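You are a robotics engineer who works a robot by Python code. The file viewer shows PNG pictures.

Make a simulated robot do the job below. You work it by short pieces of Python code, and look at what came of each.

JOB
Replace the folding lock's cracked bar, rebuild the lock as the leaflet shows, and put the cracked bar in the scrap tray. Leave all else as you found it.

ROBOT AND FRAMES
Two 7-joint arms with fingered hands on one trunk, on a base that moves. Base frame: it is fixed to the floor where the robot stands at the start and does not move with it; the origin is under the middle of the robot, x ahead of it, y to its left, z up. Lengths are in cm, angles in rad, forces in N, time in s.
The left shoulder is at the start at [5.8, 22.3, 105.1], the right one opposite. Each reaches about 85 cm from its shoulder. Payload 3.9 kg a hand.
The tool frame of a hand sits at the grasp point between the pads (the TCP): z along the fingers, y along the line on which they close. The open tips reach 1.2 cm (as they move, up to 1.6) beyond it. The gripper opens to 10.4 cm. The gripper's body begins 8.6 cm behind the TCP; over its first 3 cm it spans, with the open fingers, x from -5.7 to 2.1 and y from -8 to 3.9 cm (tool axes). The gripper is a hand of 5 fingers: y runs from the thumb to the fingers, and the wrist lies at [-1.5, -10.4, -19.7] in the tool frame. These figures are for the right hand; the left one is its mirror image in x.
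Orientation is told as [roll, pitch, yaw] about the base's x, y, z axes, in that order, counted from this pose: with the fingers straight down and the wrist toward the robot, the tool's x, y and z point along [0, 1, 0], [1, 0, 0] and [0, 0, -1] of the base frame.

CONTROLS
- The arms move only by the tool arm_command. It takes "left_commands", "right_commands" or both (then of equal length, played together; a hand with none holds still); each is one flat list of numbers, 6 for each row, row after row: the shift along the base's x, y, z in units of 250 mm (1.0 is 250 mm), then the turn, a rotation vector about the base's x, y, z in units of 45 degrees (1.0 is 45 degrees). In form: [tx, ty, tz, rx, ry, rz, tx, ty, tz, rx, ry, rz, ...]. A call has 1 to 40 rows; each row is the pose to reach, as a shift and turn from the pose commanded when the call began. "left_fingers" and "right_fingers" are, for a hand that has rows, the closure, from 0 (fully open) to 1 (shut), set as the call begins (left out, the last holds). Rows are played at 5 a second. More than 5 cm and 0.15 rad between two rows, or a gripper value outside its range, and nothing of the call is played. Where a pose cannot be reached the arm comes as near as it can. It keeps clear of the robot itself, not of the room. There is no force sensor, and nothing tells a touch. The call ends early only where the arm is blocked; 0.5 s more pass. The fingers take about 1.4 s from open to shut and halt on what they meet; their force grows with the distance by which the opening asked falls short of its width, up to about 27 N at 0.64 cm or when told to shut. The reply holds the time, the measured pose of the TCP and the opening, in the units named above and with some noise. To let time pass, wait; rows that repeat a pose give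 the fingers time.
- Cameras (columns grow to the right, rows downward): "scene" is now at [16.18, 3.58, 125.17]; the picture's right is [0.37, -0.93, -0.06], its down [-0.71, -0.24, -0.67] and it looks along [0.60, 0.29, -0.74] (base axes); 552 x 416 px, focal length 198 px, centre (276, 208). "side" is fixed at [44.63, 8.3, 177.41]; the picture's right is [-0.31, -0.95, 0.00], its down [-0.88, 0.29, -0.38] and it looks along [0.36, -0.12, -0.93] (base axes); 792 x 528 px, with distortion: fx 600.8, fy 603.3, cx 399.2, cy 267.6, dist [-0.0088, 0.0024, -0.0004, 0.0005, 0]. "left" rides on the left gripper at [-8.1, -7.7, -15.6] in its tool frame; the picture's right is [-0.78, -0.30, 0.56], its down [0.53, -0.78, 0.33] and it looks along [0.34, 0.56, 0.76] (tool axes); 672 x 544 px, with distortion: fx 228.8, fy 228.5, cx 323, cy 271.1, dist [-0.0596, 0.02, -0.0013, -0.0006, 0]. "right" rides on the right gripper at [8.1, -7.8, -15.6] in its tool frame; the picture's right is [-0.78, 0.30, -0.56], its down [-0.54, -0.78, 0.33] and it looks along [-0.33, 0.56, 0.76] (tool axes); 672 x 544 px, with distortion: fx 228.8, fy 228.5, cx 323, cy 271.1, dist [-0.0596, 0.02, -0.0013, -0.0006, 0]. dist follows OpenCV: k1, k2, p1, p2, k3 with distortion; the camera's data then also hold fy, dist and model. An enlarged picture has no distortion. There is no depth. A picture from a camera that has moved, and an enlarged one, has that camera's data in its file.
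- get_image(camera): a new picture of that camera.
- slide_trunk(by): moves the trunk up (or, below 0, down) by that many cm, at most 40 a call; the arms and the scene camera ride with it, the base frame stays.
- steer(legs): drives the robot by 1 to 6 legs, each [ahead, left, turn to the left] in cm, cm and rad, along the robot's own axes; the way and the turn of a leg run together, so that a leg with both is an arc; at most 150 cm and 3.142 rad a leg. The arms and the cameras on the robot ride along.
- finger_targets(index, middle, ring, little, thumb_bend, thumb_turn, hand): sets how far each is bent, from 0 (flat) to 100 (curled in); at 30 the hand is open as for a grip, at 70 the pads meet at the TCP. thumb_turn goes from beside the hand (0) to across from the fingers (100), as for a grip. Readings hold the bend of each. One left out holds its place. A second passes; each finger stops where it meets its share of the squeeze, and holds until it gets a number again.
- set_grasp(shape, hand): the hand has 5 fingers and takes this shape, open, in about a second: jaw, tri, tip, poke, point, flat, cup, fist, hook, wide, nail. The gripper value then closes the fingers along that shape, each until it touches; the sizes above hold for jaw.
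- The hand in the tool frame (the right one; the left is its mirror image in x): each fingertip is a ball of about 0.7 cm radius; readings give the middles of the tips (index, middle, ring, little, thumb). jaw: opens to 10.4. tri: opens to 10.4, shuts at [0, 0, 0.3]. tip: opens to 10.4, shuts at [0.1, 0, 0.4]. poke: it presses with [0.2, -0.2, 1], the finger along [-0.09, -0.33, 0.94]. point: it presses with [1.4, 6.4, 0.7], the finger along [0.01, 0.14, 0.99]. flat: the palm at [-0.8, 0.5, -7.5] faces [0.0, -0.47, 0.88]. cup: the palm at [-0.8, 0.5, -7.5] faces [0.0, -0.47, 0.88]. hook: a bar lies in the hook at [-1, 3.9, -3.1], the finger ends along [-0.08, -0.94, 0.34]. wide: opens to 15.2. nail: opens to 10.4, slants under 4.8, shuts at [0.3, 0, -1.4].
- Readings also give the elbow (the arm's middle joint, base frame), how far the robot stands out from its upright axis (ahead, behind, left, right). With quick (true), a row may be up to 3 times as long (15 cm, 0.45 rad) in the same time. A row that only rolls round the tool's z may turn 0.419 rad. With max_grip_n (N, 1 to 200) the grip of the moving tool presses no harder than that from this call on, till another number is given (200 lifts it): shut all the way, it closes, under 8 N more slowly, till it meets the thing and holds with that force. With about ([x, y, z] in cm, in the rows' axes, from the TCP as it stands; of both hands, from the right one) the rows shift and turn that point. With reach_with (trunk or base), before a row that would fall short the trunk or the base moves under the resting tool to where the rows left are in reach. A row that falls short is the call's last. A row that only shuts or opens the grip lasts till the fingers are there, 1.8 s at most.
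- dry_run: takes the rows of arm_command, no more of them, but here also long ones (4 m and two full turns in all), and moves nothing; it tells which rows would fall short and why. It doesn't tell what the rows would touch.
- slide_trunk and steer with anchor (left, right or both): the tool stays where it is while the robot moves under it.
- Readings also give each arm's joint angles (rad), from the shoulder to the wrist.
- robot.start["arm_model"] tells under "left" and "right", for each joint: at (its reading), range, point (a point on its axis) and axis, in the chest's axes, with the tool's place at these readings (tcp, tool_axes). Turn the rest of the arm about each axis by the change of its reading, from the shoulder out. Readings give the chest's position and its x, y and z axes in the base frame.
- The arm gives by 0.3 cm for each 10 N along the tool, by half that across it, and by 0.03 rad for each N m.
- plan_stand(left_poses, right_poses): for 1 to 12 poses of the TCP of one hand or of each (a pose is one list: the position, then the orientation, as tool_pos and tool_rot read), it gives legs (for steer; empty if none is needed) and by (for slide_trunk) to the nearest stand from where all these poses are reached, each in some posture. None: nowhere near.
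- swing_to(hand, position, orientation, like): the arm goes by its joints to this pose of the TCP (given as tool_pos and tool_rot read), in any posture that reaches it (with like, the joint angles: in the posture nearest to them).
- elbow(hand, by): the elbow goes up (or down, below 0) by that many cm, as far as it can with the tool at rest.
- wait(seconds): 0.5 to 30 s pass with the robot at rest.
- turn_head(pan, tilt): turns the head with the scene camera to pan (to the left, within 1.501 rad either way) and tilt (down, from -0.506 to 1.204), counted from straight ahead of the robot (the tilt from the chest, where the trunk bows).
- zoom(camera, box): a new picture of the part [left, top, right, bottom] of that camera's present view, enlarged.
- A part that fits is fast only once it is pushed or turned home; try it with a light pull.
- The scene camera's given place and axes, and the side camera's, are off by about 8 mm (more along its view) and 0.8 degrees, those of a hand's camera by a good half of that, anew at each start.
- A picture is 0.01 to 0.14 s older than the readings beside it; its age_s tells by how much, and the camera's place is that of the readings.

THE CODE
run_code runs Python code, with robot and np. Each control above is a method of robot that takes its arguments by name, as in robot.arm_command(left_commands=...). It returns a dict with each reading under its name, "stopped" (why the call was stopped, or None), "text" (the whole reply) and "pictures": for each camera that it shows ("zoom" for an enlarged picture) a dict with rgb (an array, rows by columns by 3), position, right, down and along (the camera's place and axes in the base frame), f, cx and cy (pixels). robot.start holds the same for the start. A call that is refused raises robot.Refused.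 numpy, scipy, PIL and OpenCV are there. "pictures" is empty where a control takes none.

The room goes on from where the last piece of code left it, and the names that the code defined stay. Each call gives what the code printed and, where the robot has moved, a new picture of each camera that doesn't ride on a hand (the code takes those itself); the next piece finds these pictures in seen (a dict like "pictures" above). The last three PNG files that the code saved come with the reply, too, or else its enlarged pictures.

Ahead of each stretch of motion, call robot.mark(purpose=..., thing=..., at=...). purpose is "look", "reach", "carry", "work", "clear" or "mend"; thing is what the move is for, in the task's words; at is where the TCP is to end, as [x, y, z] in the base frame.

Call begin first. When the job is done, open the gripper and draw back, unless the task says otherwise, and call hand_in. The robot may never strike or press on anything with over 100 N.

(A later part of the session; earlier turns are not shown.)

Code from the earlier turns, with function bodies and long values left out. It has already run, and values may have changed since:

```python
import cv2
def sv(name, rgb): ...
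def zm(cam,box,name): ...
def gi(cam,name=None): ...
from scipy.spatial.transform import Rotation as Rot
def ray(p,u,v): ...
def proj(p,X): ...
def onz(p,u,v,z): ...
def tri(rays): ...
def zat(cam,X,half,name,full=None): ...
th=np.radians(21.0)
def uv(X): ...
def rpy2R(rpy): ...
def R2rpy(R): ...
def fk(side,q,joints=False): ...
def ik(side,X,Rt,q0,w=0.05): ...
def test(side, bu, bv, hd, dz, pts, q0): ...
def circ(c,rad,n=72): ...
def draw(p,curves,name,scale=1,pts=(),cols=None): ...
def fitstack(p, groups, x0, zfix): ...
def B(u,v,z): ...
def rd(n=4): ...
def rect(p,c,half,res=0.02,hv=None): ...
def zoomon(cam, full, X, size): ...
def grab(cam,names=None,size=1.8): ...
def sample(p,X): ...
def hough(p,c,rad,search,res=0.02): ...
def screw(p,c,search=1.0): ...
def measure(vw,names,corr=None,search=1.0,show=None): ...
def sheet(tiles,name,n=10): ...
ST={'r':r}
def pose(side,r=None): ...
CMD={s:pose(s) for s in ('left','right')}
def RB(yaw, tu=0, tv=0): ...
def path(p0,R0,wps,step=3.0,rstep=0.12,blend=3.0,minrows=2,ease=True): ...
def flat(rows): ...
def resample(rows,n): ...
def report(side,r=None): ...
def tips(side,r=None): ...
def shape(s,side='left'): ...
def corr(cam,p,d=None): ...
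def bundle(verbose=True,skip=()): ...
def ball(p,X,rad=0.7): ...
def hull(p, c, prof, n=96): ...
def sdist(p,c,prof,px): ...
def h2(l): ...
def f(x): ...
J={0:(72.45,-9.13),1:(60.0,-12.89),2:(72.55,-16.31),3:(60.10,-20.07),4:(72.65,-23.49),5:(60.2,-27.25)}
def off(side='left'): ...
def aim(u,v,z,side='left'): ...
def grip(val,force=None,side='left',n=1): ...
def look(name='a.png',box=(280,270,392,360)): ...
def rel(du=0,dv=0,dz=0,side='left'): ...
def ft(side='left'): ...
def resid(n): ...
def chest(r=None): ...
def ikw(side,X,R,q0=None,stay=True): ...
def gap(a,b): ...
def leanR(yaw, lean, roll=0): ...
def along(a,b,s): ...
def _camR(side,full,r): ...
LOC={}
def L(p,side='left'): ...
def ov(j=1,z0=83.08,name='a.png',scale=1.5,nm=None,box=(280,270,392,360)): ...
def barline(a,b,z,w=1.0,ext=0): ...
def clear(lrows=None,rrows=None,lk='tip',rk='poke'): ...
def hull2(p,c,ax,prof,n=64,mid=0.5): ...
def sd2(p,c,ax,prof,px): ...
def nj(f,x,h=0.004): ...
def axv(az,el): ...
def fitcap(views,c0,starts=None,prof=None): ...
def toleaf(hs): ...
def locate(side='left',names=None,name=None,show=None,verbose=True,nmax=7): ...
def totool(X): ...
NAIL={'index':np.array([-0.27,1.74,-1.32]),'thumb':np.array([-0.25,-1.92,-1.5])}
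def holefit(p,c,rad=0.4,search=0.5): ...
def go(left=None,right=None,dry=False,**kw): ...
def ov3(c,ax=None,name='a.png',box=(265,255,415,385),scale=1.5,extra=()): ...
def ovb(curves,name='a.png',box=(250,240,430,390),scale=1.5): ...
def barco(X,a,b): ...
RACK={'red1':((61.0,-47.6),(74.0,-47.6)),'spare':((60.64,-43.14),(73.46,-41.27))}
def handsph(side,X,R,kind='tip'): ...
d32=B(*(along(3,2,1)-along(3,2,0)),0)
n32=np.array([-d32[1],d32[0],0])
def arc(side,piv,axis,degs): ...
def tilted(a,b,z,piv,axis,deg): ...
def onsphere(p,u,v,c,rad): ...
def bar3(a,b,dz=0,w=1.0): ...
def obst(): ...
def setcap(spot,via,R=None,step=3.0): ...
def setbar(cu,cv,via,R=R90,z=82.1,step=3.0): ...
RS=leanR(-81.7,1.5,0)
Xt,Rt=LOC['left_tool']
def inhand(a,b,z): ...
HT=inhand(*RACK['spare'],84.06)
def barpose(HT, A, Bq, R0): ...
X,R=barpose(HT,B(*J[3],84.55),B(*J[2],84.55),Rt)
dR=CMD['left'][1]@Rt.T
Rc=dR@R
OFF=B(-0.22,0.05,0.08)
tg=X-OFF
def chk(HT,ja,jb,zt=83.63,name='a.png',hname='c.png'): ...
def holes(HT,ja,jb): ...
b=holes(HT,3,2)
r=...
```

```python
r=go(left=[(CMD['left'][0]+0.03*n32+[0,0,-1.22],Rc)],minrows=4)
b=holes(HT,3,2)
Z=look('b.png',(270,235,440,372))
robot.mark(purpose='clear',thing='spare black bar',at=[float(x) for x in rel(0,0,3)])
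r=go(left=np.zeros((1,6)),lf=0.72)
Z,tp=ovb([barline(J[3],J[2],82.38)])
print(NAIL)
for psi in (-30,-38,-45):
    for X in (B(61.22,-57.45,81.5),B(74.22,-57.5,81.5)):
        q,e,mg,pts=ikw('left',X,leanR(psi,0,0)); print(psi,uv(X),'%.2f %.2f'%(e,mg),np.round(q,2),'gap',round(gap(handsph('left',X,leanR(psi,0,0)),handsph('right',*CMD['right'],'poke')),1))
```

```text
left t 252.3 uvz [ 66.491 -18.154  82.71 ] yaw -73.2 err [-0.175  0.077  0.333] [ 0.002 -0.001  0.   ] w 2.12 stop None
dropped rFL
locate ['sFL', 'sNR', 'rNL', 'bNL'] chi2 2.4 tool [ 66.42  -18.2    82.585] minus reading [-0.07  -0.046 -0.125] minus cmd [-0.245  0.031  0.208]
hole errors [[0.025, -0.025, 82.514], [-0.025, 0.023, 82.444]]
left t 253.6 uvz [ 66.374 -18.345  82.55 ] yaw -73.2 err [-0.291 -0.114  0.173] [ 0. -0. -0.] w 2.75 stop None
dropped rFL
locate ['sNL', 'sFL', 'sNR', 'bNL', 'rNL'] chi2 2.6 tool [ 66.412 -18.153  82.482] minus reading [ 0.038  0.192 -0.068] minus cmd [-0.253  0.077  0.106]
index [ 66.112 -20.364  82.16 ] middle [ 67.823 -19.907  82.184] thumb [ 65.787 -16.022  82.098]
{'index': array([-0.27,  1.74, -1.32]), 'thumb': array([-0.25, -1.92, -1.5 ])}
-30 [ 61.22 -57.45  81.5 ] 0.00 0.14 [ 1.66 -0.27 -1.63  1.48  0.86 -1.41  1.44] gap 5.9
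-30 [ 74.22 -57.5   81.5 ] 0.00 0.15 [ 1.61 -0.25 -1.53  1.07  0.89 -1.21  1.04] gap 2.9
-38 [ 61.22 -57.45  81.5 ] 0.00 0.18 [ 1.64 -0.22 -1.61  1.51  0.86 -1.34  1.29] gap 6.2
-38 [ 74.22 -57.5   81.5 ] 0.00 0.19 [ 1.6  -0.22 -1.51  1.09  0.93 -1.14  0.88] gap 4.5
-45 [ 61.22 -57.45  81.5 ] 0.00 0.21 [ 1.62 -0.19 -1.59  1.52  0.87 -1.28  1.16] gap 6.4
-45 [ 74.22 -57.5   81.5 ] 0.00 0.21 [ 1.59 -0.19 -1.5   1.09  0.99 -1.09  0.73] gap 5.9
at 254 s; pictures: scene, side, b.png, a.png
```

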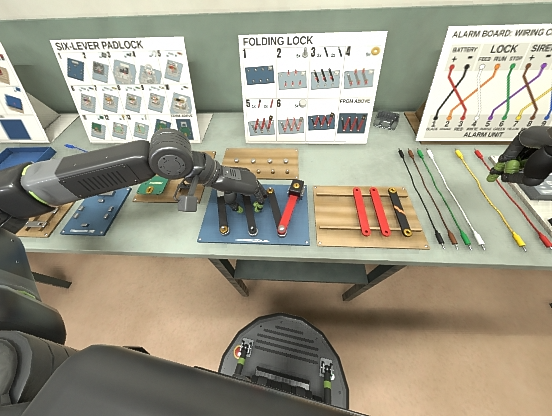

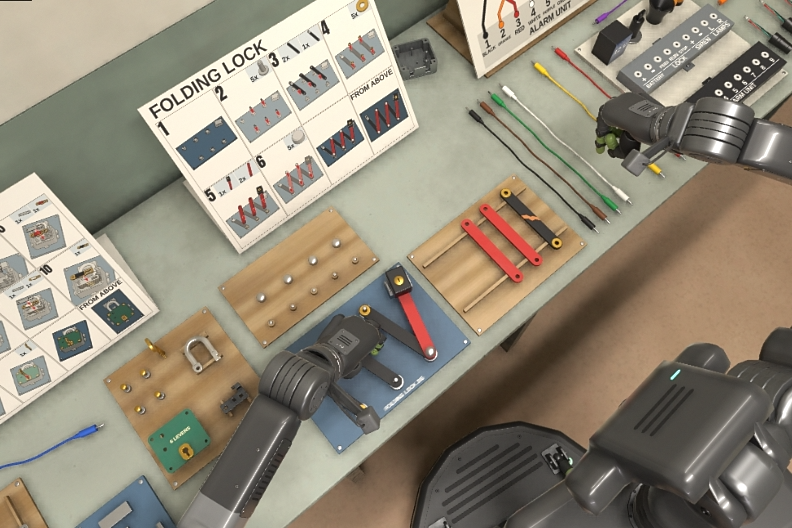

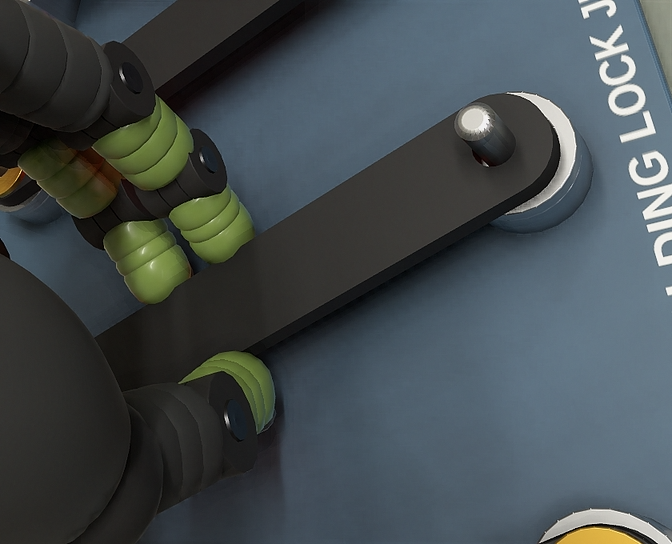

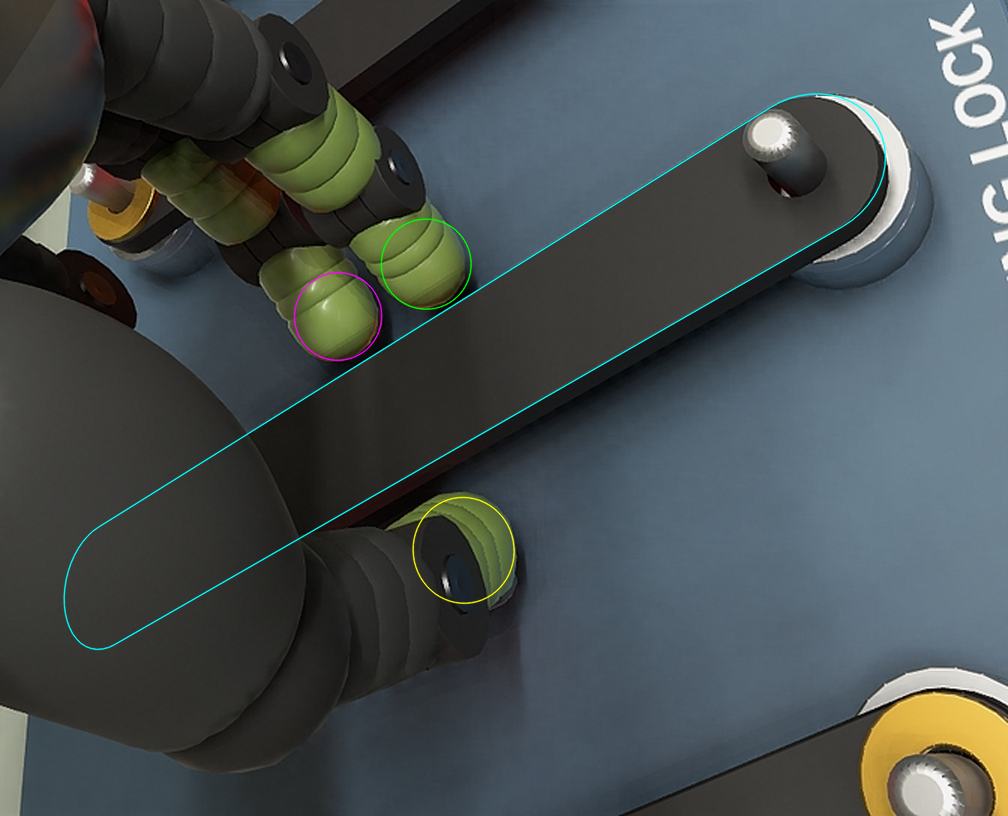

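```python
W1=B(61.22,-57.45,82.25)
RN=leanR(-26,0,0); OFFK=B(-0.28,0.0,0.05)
robot.mark(purpose='reach',thing='washer on the cracked bar (near end)',at=[float(x) for x in W1+[0,0,-0.7]])
r=go(left=[(rel(0,0,3.8),Rc),(B(65.5,-27,88.2),leanR(-68,1,0)),(B(62.5,-46,88.0),leanR(-42,0,0)),(B(61.8,-56,86.5),RN)],step=3.3)
r=shape('nail')
tg=W1+RN@np.array([0.26,0.44,0])+[0,0,0.9]-OFFK
r=go(left=[(tg,RN)],lf=0.76,grip=5,minrows=5)
print(r['left_fingertips'],r['left_bend'])
Xt,Rt=locate(); Z=look('a.png',(250,250,410,385)); p=L(Z)
tp=np.array(r['left_fingertips'])@Rt.T+Xt; print(uv(tp[0]),uv(tp[4]))
draw(p,[ball(p,tp[0]),ball(p,tp[4]),circ(W1,0.85),barline(*RACK['cracked'],82.05)],'a.png',1.6)
Hf=gi('scene'); Zh=zat('scene',W1+[0,0,1],26,'b.png',Hf)
Zj=zat('scene',B(66.3,-18.2,83),48,'c.png',Hf)
```

```text
left t 257.0 uvz [ 61.492 -56.178  86.53 ] yaw -26.3 err [-0.308 -0.178  0.03 ] [ 0.005  0.005 -0.005] w 2.74 stop None
[[-0.07, 5.38, 0.42], [0.9, -0.36, -4.29], [2.49, -0.65, -5.63], [3.61, -0.84, -6.13], [-0.01, -5.88, 0.2]] [33.0, 91.0, 95.0, 96.0, 34.0, 98.0] 9.41
left t 259.6 uvz [ 61.754 -57.532  83.38 ] yaw -26.3 err [-0.255 -0.123  0.28 ] [ 0.004  0.003 -0.005] w 2.94 stop None
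[[-0.19, 1.92, -1.33], [0.91, -0.37, -4.76], [2.49, -0.65, -5.63], [3.61, -0.84, -6.13], [-0.15, -2.42, -1.49]] [71.0, 93.0, 95.0, 96.0, 50.0, 100.0]
locate ['rNR', 'rFR'] chi2 2.5 tool [ 61.764 -57.379  83.246] minus reading [ 0.01   0.153 -0.134] minus cmd [-0.246  0.031  0.146]
[ 63.402 -58.405  84.571] [ 59.527 -56.45   84.741]
at 260 s; pictures: scene, side, a.png, b.png, c.png
```

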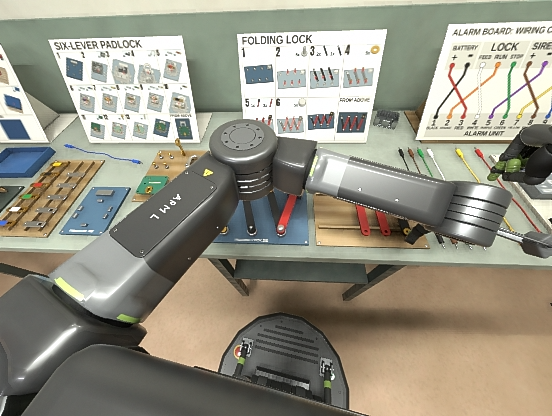

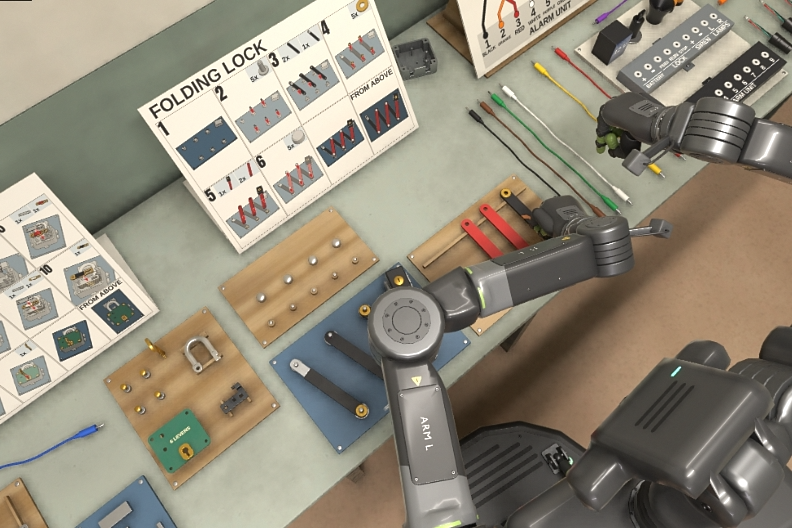

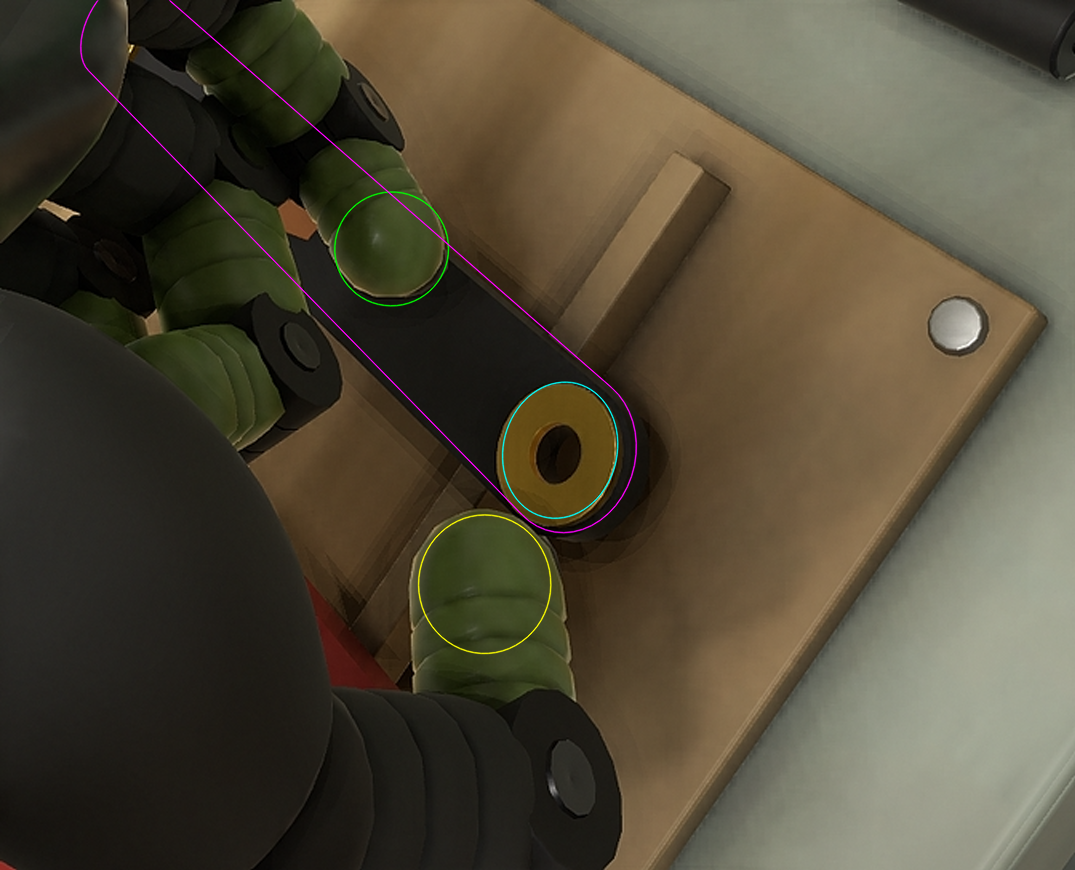

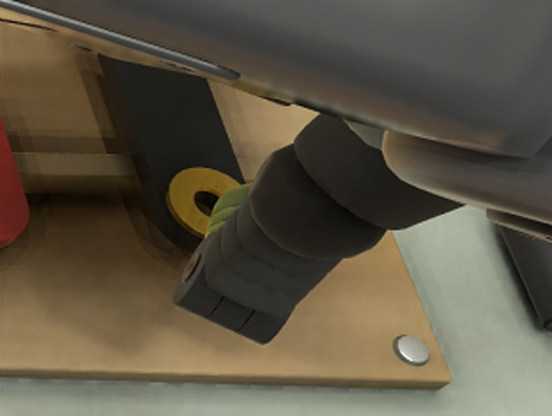

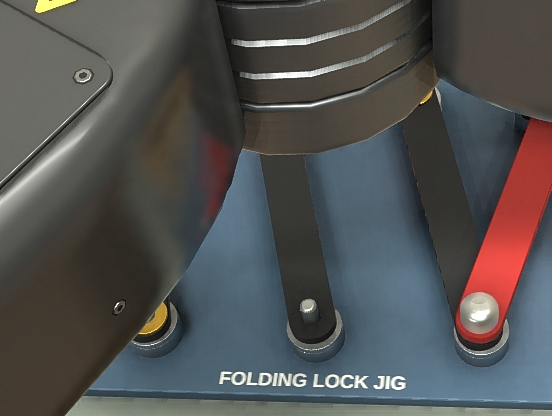

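```python
W1=B(61.22,-57.39,82.25)
yN=RN[:,1]
r=go(left=[(CMD['left'][0]+0.1*yN+B(0,0.08,-1.45),RN)],lf=0.80,minrows=4)
def ovn(W,name='a.png',box=(285,262,395,351),curves=()):
    Xt,Rt=locate(); Z=look(name,box); p=L(Z)
    tp=np.array(ST['r']['left_fingertips'])@Rt.T+Xt; print('index',uv(tp[0]),'thumb',uv(tp[4]),'| in tool',ST['r']['left_fingertips'][0],ST['r']['left_fingertips'][4],ST['r']['left_bend'],'w',ST['r']['left_grip_width'])
    draw(p,[ball(p,tp[0]),ball(p,tp[4]),circ(W,0.85)]+list(curves),name,1.5); return Z,tp
Z,tp=ovn(W1,'b.png',curves=[barline(*RACK['cracked'],82.05)])
z0=LOC['left_tool'][0][2]
r=go(left=[(rel(0,0,81.45-z0),RN)],minrows=2)
Z,tp=ovn(W1,curves=[barline(*RACK['cracked'],82.05)])
Hf=gi('scene'); Zh=zat('scene',W1,14,'c.png',Hf)
```

```text
left t 260.9 uvz [ 61.835 -57.488  81.73 ] yaw -26.5 err [-0.264 -0.115  0.08 ] [ 0.004  0.003 -0.009] w 2.0 stop None
locate ['rNR', 'rFR'] chi2 2.5 tool [ 61.824 -57.321  81.707] minus reading [-0.011  0.167 -0.023] minus cmd [-0.276  0.052  0.057]
index [ 63.256 -58.293  83.05 ] thumb [ 60.091 -56.753  83.181] | in tool [-0.23, 1.71, -1.35] [-0.25, -1.81, -1.47] [72.0, 93.0, 95.0, 96.0, 50.0, 100.0] w 2.0
left t 261.6 uvz [ 61.995 -57.517  81.51 ] yaw -26.5 err [-0.104 -0.144  0.117] [ 0.004  0.003 -0.009] w 2.0 stop None
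locate ['rNR', 'rFR'] chi2 4.0 tool [ 61.905 -57.36   81.454] minus reading [-0.091  0.157 -0.056] minus cmd [-0.195  0.013  0.06 ]
index [ 63.336 -58.331  82.798] thumb [ 60.171 -56.79   82.927] | in tool [-0.23, 1.71, -1.35] [-0.25, -1.81, -1.47] [72.0, 93.0, 95.0, 96.0, 50.0, 100.0] w 2.0
at 262 s; pictures: scene, side, b.png, a.png, c.png
```

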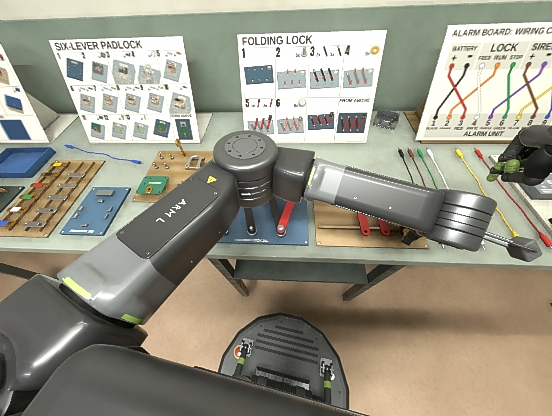

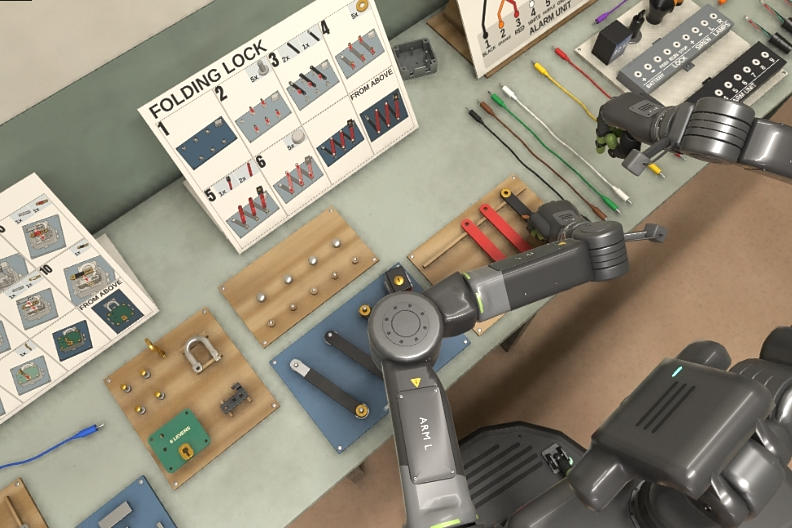

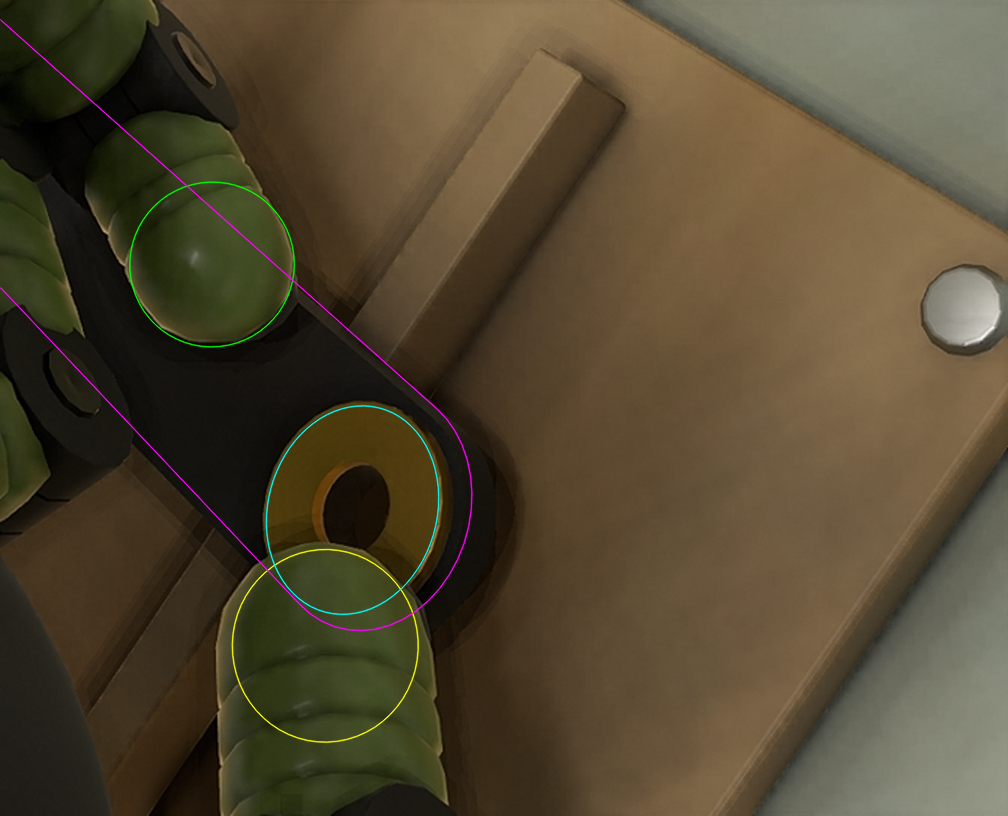

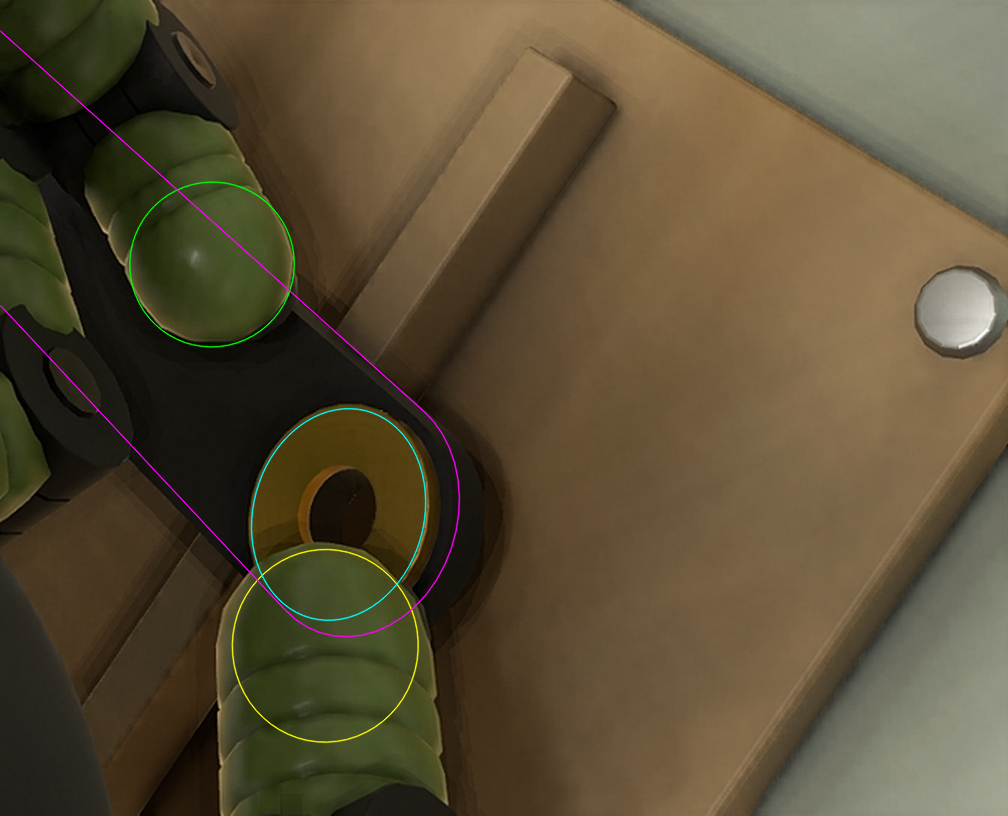

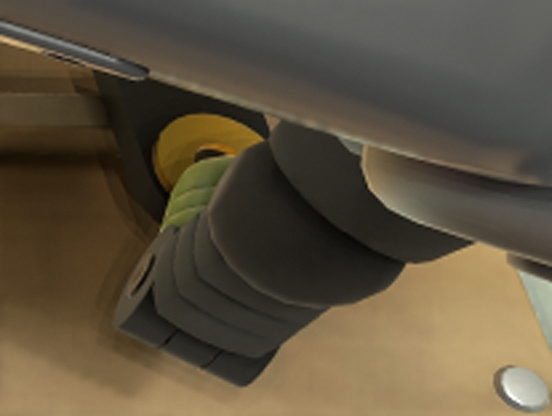

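```python
Za=Z
r=go(left=[(rel(0,0.05,-0.16),RN)],minrows=1)
Z,tp=ovn(W1,curves=[barline(*RACK['cracked'],82.05)])
def fshift(Za,Zb,box):
    a=cv2.cvtColor(Za['rgb'],cv2.COLOR_RGB2GRAY).astype(np.float32); b=cv2.cvtColor(Zb['rgb'],cv2.COLOR_RGB2GRAY).astype(np.float32)
    x0,y0,x1,y1=box; res=cv2.matchTemplate(b[max(y0-25,0):y1+25,max(x0-25,0):x1+25],a[y0:y1,x0:x1],cv2.TM_CCOEFF_NORMED); _,m,_,l=cv2.minMaxLoc(res)
    return (l[0]-min(25,x0),l[1]-min(25,y0),round(m,2))
print('index',fshift(Za,Z,(75,90,170,200)),'thumb',fshift(Za,Z,(165,400,270,520)))
```

```text
left t 262.2 uvz [ 61.938 -57.388  81.27 ] yaw -26.5 err [-0.162 -0.065  0.037] [ 0.004  0.003 -0.009] w 2.05 stop None
locate ['rNR', 'rFR'] chi2 2.4 tool [ 61.902 -57.252  81.354] minus reading [-0.036  0.136  0.084] minus cmd [-0.197  0.071  0.121]
index [ 63.337 -58.224  82.695] thumb [ 60.172 -56.685  82.832] | in tool [-0.23, 1.71, -1.35] [-0.25, -1.81, -1.47] [72.0, 93.0, 95.0, 96.0, 50.0, 100.0] w 2.05
index (0, 0, 1.0) thumb (0, 3, 0.97)
at 262 s; pictures: scene, side, a.png
```

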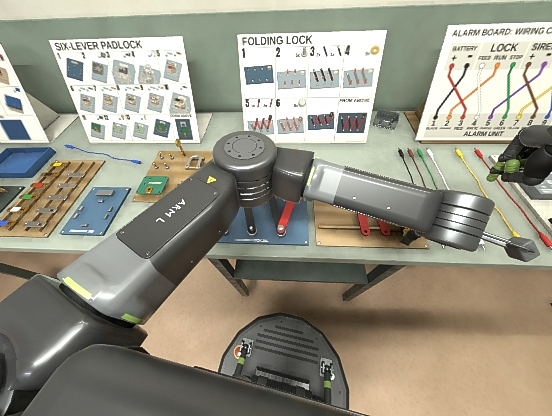

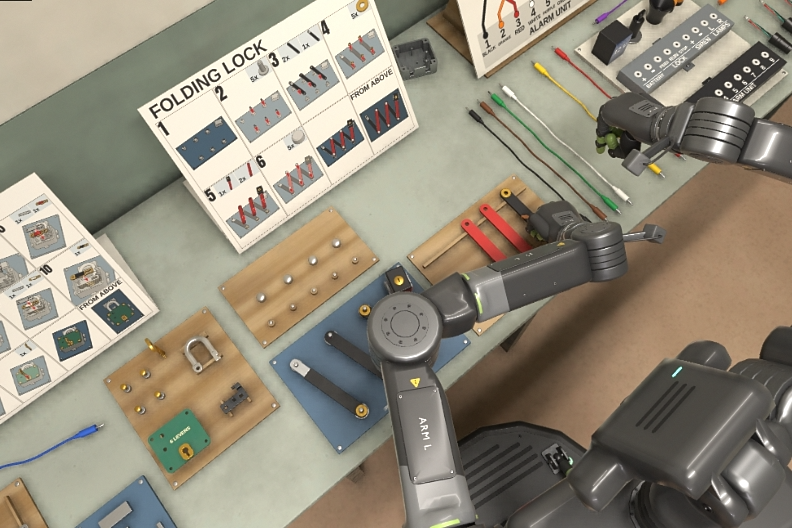

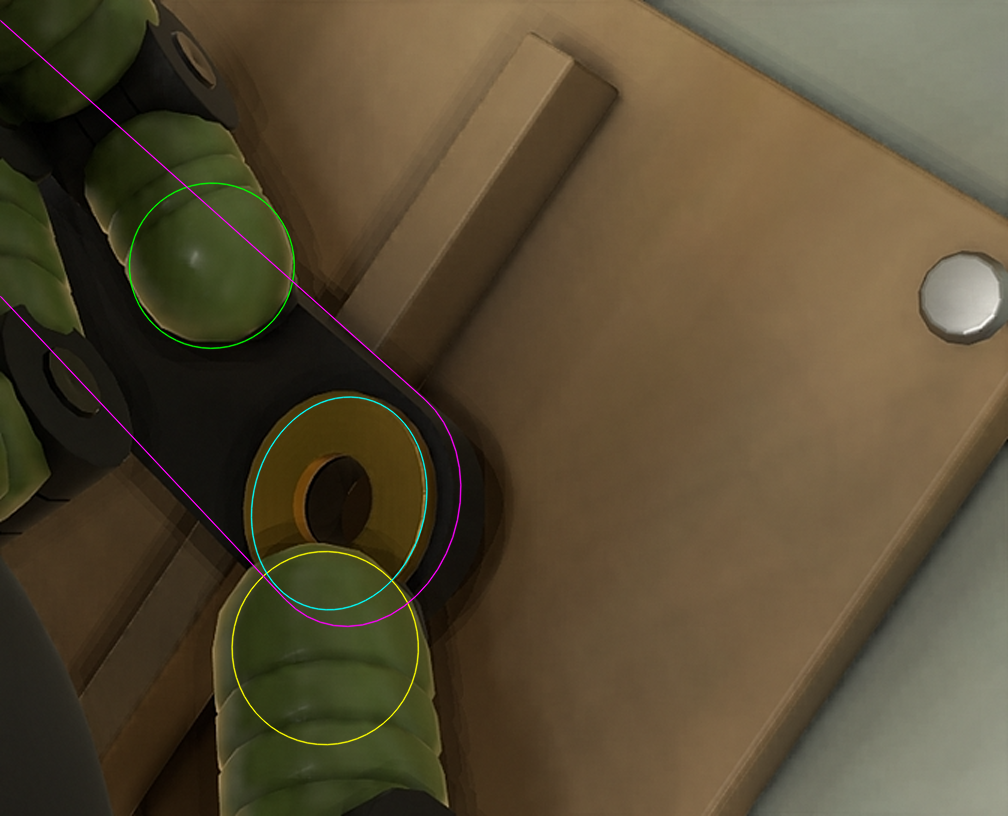

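```python
def bright(p,g=0.45):
    q=dict(p); q['rgb']=(255*(p['rgb']/255.)**g).astype(np.uint8); return q
Zi=zm('left',[290,275,330,307],'a.png'); sv('a.png',cv2.resize(bright(Zi)['rgb'],None,fx=1.4,fy=1.4,interpolation=cv2.INTER_CUBIC))
Zt=zm('left',[302,305,352,345],'b.png'); sv('b.png',cv2.resize(bright(Zt)['rgb'],None,fx=1.4,fy=1.4,interpolation=cv2.INTER_CUBIC))
Hf=gi('scene'); Zh=zat('scene',W1+B(-0.5,0.3,0),10,'c.png',Hf); p=corr('scene',Zh)
draw(bright(p,0.55),[ball(p,tp[4]),circ(W1,0.85),barline(*RACK['cracked'],82.05)],'c.png',1.6)
```

```text
at 262 s; pictures: a.png, b.png, c.png
```

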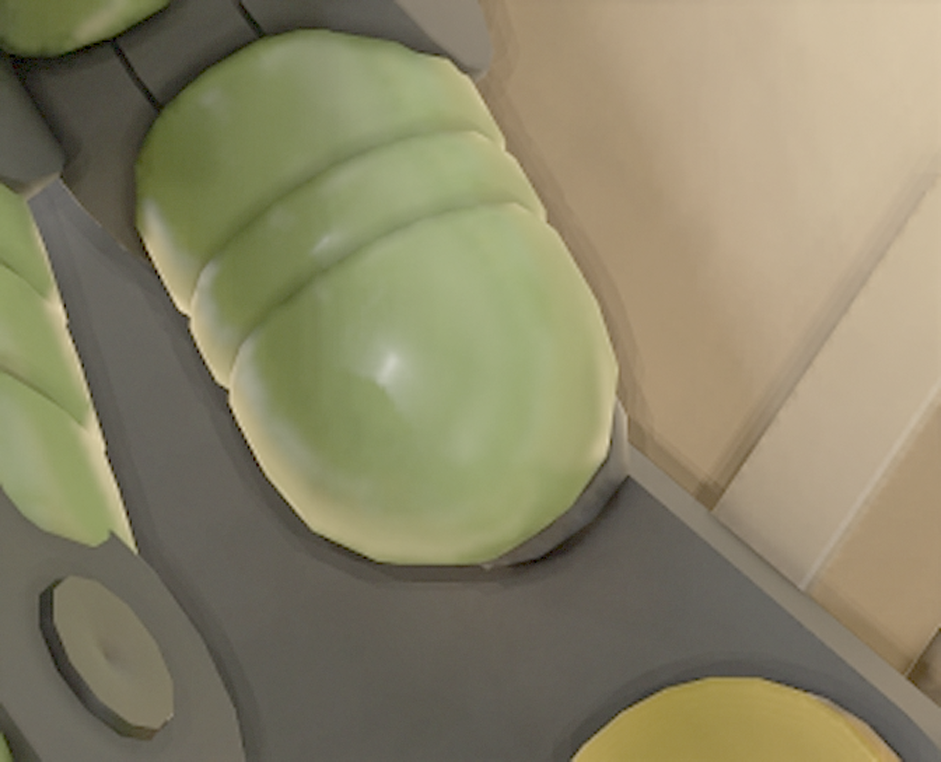

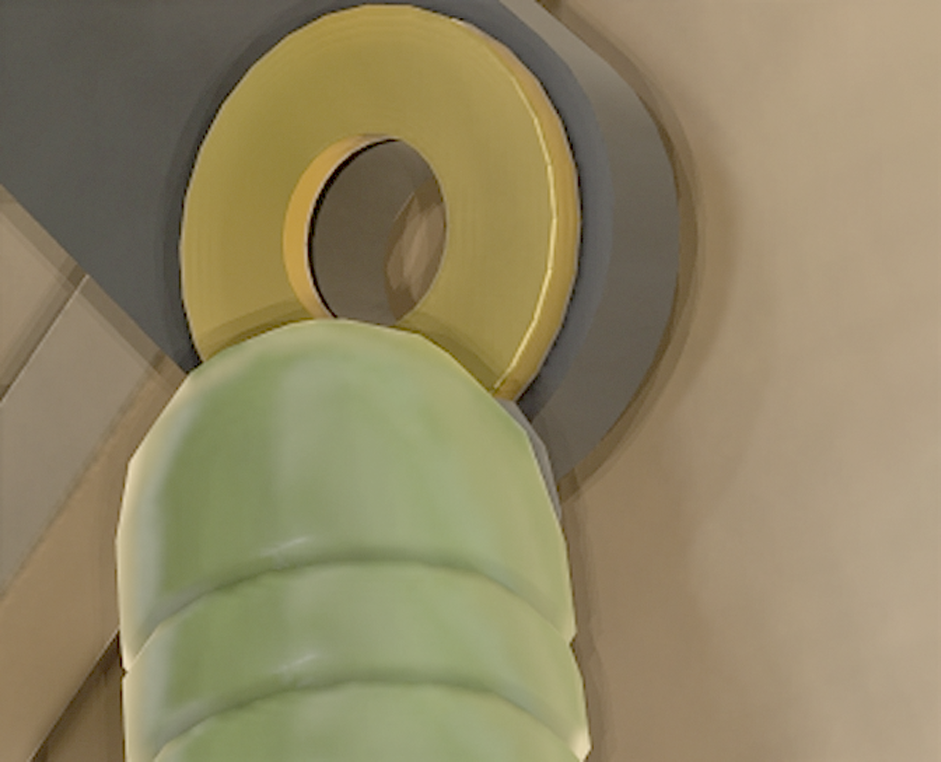

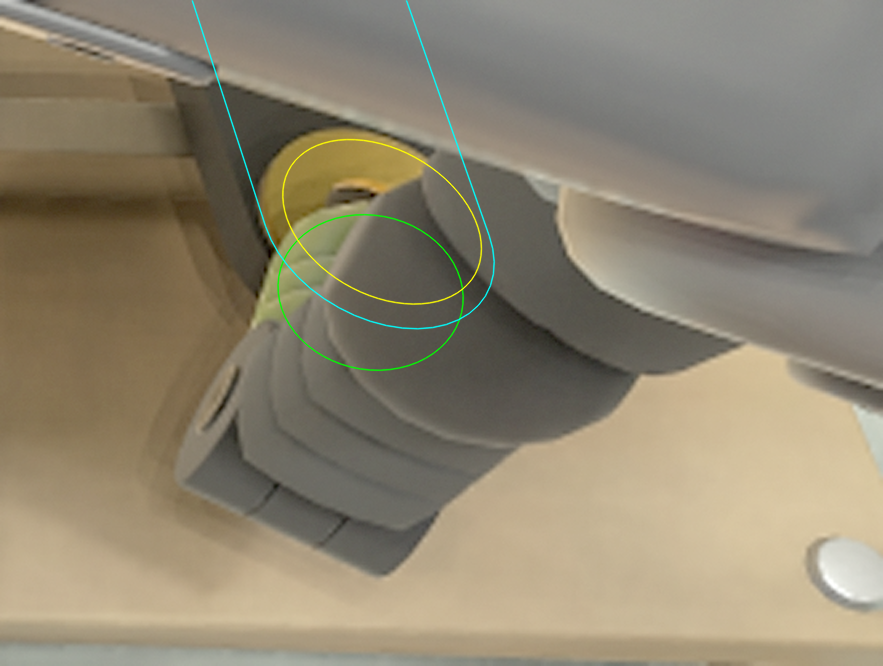

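```python
Zb=Z
r=go(left=[(rel(0,0,-0.15),RN)],minrows=1)
Z,tp=ovn(W1,'b.png',curves=[barline(*RACK['cracked'],82.05)])
print('index',fshift(Za,Z,(75,90,170,200)),'thumb',fshift(Za,Z,(165,400,270,520)))
Zt=zm('left',[288,275,372,343],'a.png'); sv('a.png',cv2.resize(bright(Zt)['rgb'],None,fx=1.5,fy=1.5,interpolation=cv2.INTER_CUBIC))
```

```text
left t 263.0 uvz [ 61.905 -57.418  81.24 ] yaw -26.3 err [-0.195 -0.095  0.157] [ 0.006  0.003 -0.006] w 2.13 stop None
locate ['rNR', 'rFR'] chi2 1.0 tool [ 61.91  -57.25   81.276] minus reading [0.006 0.169 0.036] minus cmd [-0.189  0.074  0.193]
index [ 63.343 -58.22   82.62 ] thumb [ 60.222 -56.638  82.861] | in tool [-0.23, 1.71, -1.35] [-0.19, -1.79, -1.58] [72.0, 93.0, 95.0, 96.0, 50.0, 100.0] w 2.13
index (0, 0, 1.0) thumb (-1, 3, 0.96)
at 263 s; pictures: scene, side, b.png, a.png
```

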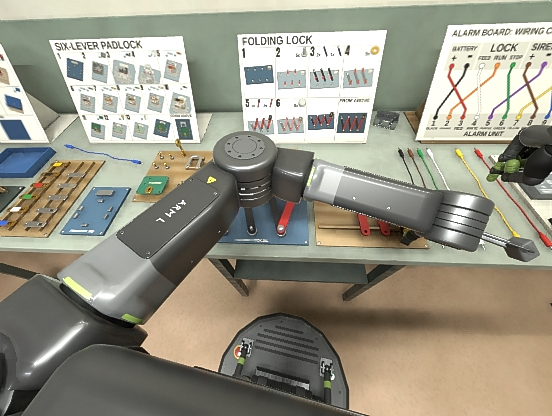

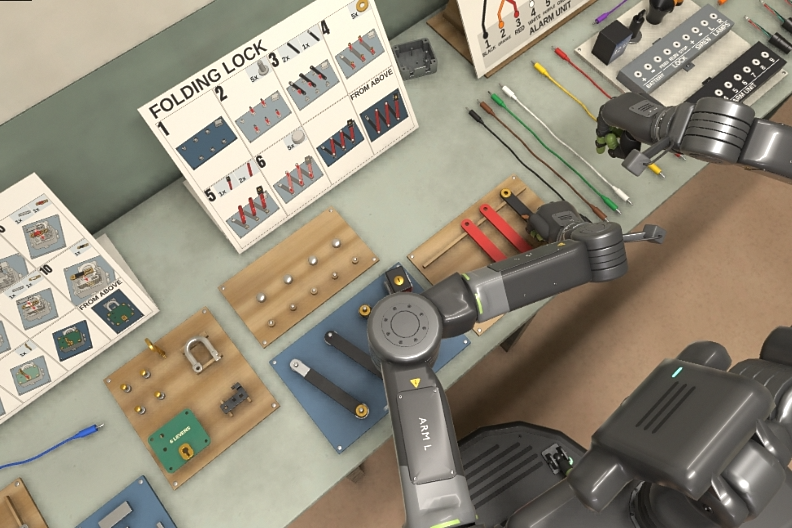

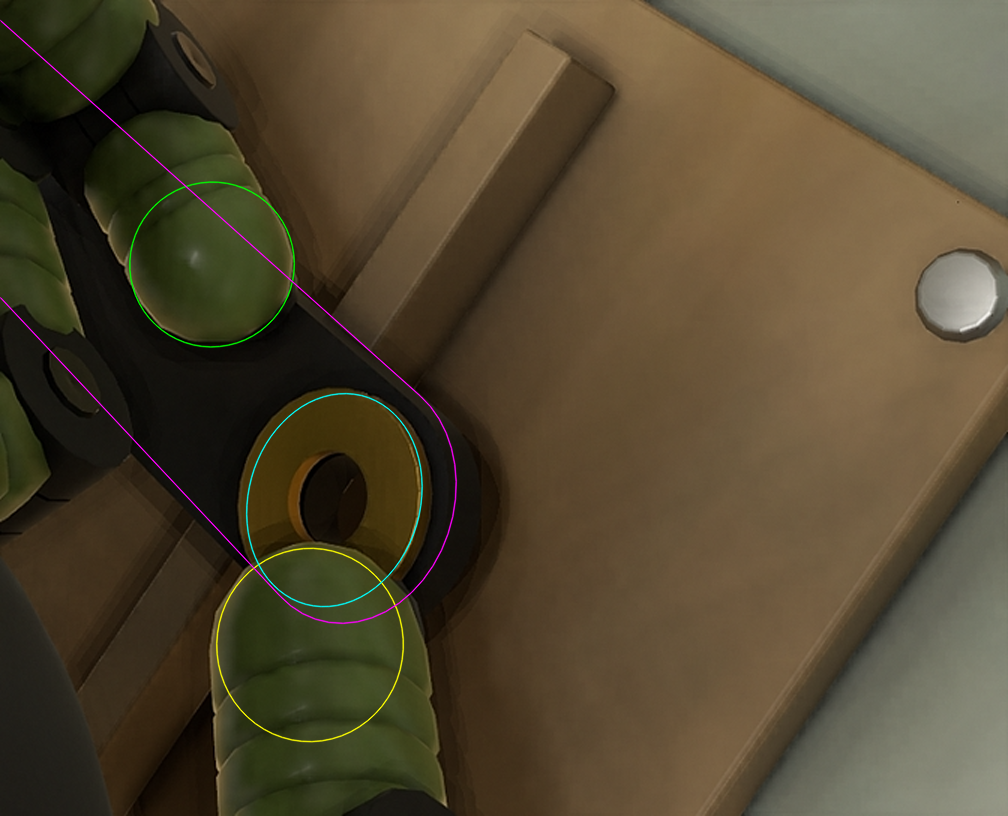

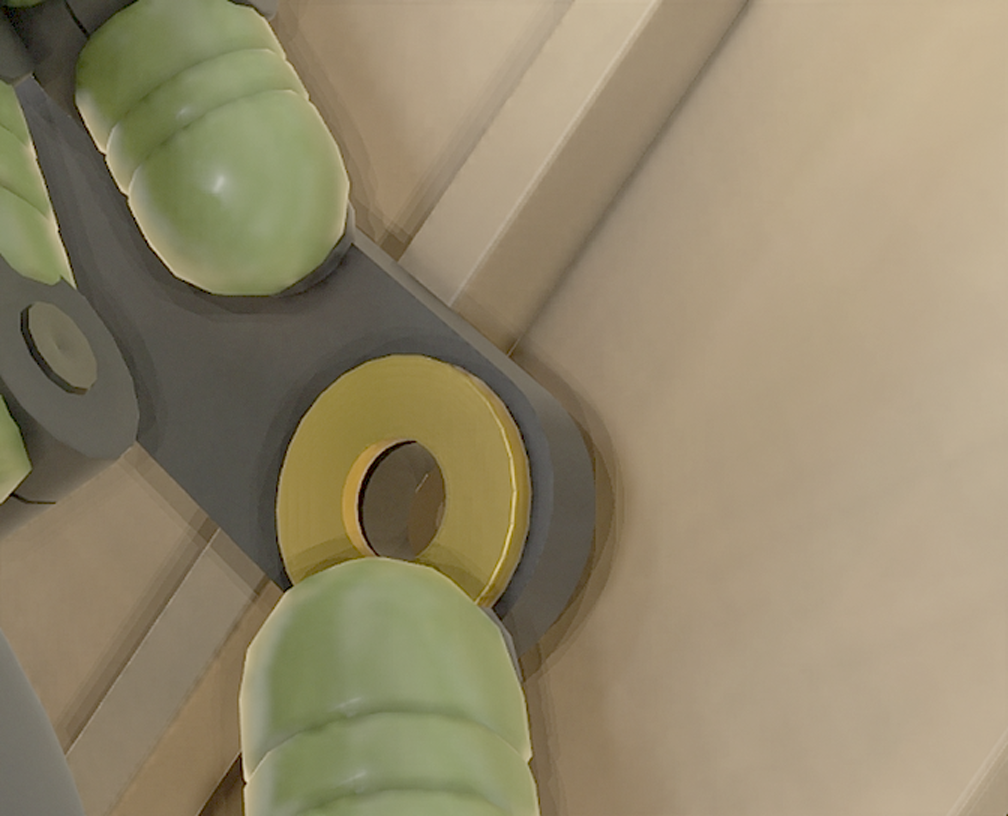

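```python
p0=CMD['left'][0]
robot.mark(purpose='mend',thing='washer (thumb nail beside its rim, not on it)',at=[float(x) for x in p0-0.3*yN])
r=go(left=[(p0+[0,0,0.4],RN),(p0-0.3*yN+[0,0,0.4],RN),(p0-0.3*yN+[0,0,0.0],RN)],minrows=3,ease=False,blend=0.05)
Z,tp=ovn(W1,'b.png',curves=[barline(*RACK['cracked'],82.05)])
print('index',fshift(Za,Z,(75,90,170,200)),'thumb',fshift(Za,Z,(165,400,270,520)))
Zt=zm('left',[288,275,372,343],'a.png'); sv('a.png',cv2.resize(bright(Zt)['rgb'],None,fx=1.5,fy=1.5,interpolation=cv2.INTER_CUBIC))
p=L(Z); o,d=ray(p,570/1.5,55/1.5)
```

```text
left t 264.0 uvz [ 61.755 -57.361  81.21 ] yaw -26.3 err [-0.074 -0.17   0.127] [ 0.004  0.004 -0.006] w 2.11 stop None
locate ['rNR', 'rFR'] chi2 2.6 tool [ 61.571 -57.175  81.269] minus reading [-0.185  0.186  0.059] minus cmd [-0.259  0.016  0.185]
index [ 63.004 -58.145  82.612] thumb [ 59.891 -56.544  82.794] | in tool [-0.23, 1.71, -1.35] [-0.17, -1.79, -1.52] [72.0, 93.0, 95.0, 96.0, 50.0, 100.0] w 2.11
index (-1, 0, 0.99) thumb (2, 3, 0.97)
at 264 s; pictures: scene, side, b.png, a.png
```

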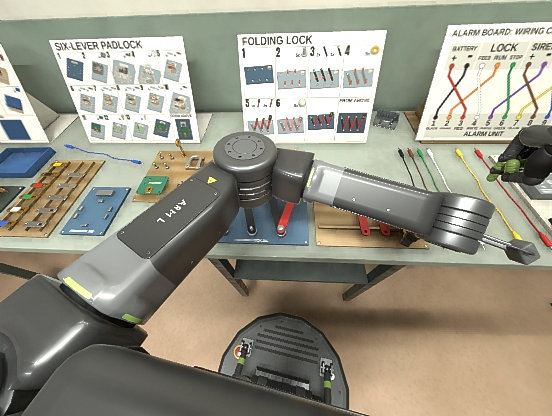

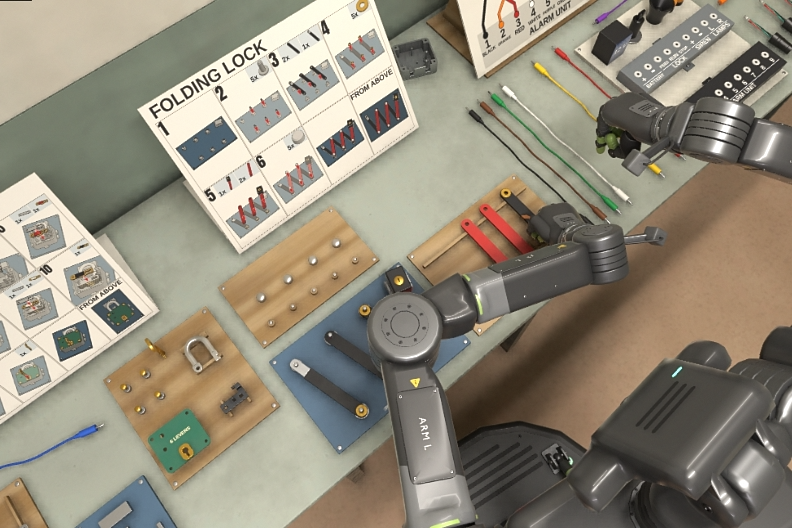

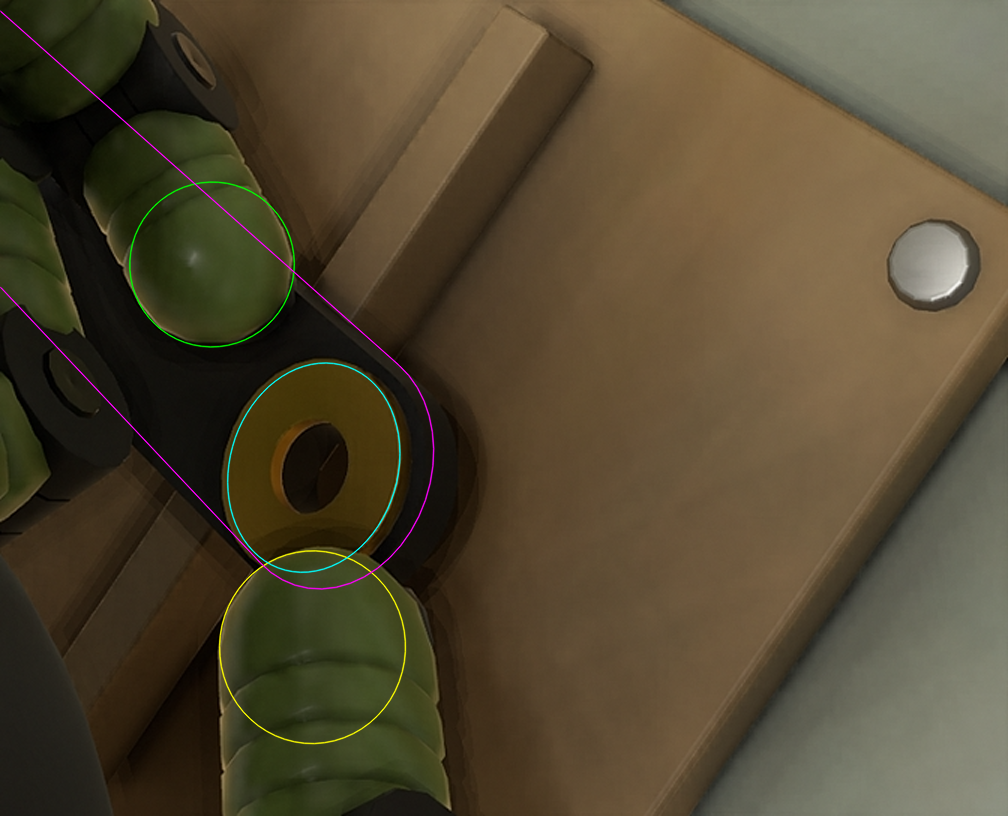

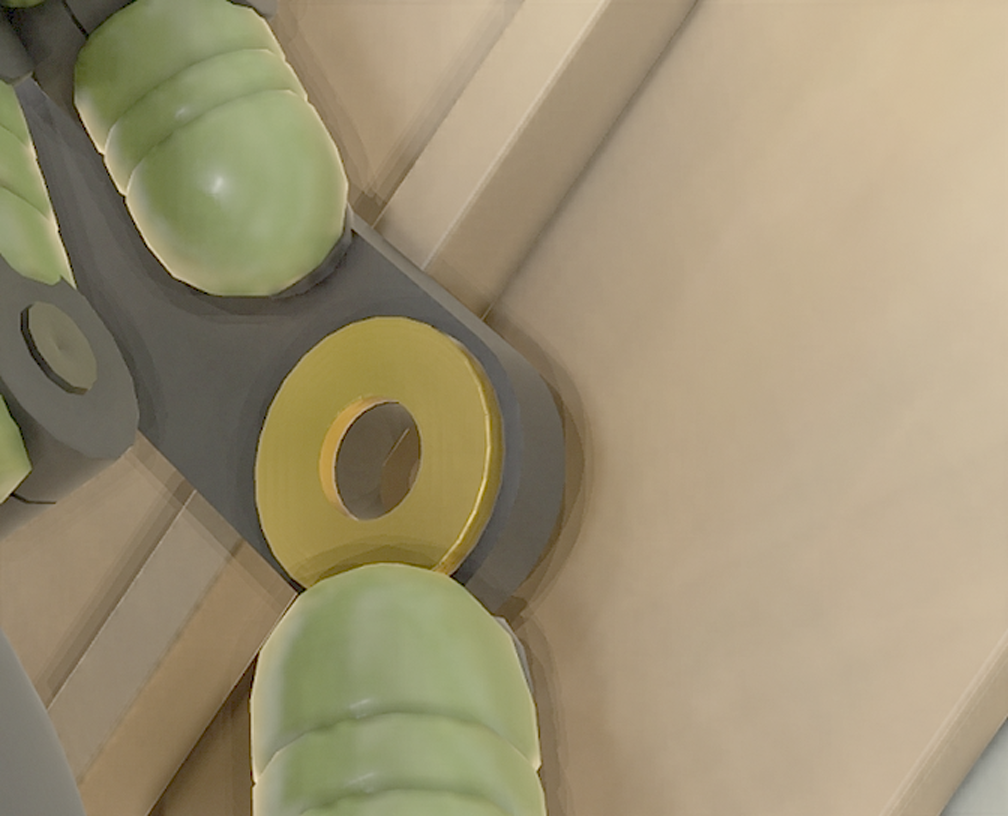

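```python
robot.mark(purpose='reach',thing='washer on the cracked bar (near end)',at=[float(x) for x in CMD['left'][0]])
r=go(left=np.zeros((3,6)),lf=0.93,grip=5)
Z,tp=ovn(W1,'b.png',curves=[barline(*RACK['cracked'],82.05)])
Zt=zm('left',[288,275,372,343],'a.png'); sv('a.png',cv2.resize(bright(Zt)['rgb'],None,fx=1.5,fy=1.5,interpolation=cv2.INTER_CUBIC))
```

```text
left t 265.5 uvz [ 61.722 -57.391  81.22 ] yaw -26.4 err [-0.107 -0.2    0.137] [ 0.003  0.002 -0.007] w 1.36 stop None
locate ['rNR', 'rFR'] chi2 2.9 tool [ 61.536 -57.213  81.263] minus reading [-0.186  0.178  0.043] minus cmd [-0.293 -0.022  0.18 ]
index [ 62.535 -58.093  82.657] thumb [ 60.079 -56.835  82.748] | in tool [-0.34, 1.28, -1.4] [-0.3, -1.48, -1.48] [74.0, 98.0, 100.0, 100.0, 50.0, 100.0] w 1.36
at 265 s; pictures: scene, side, b.png, a.png
```

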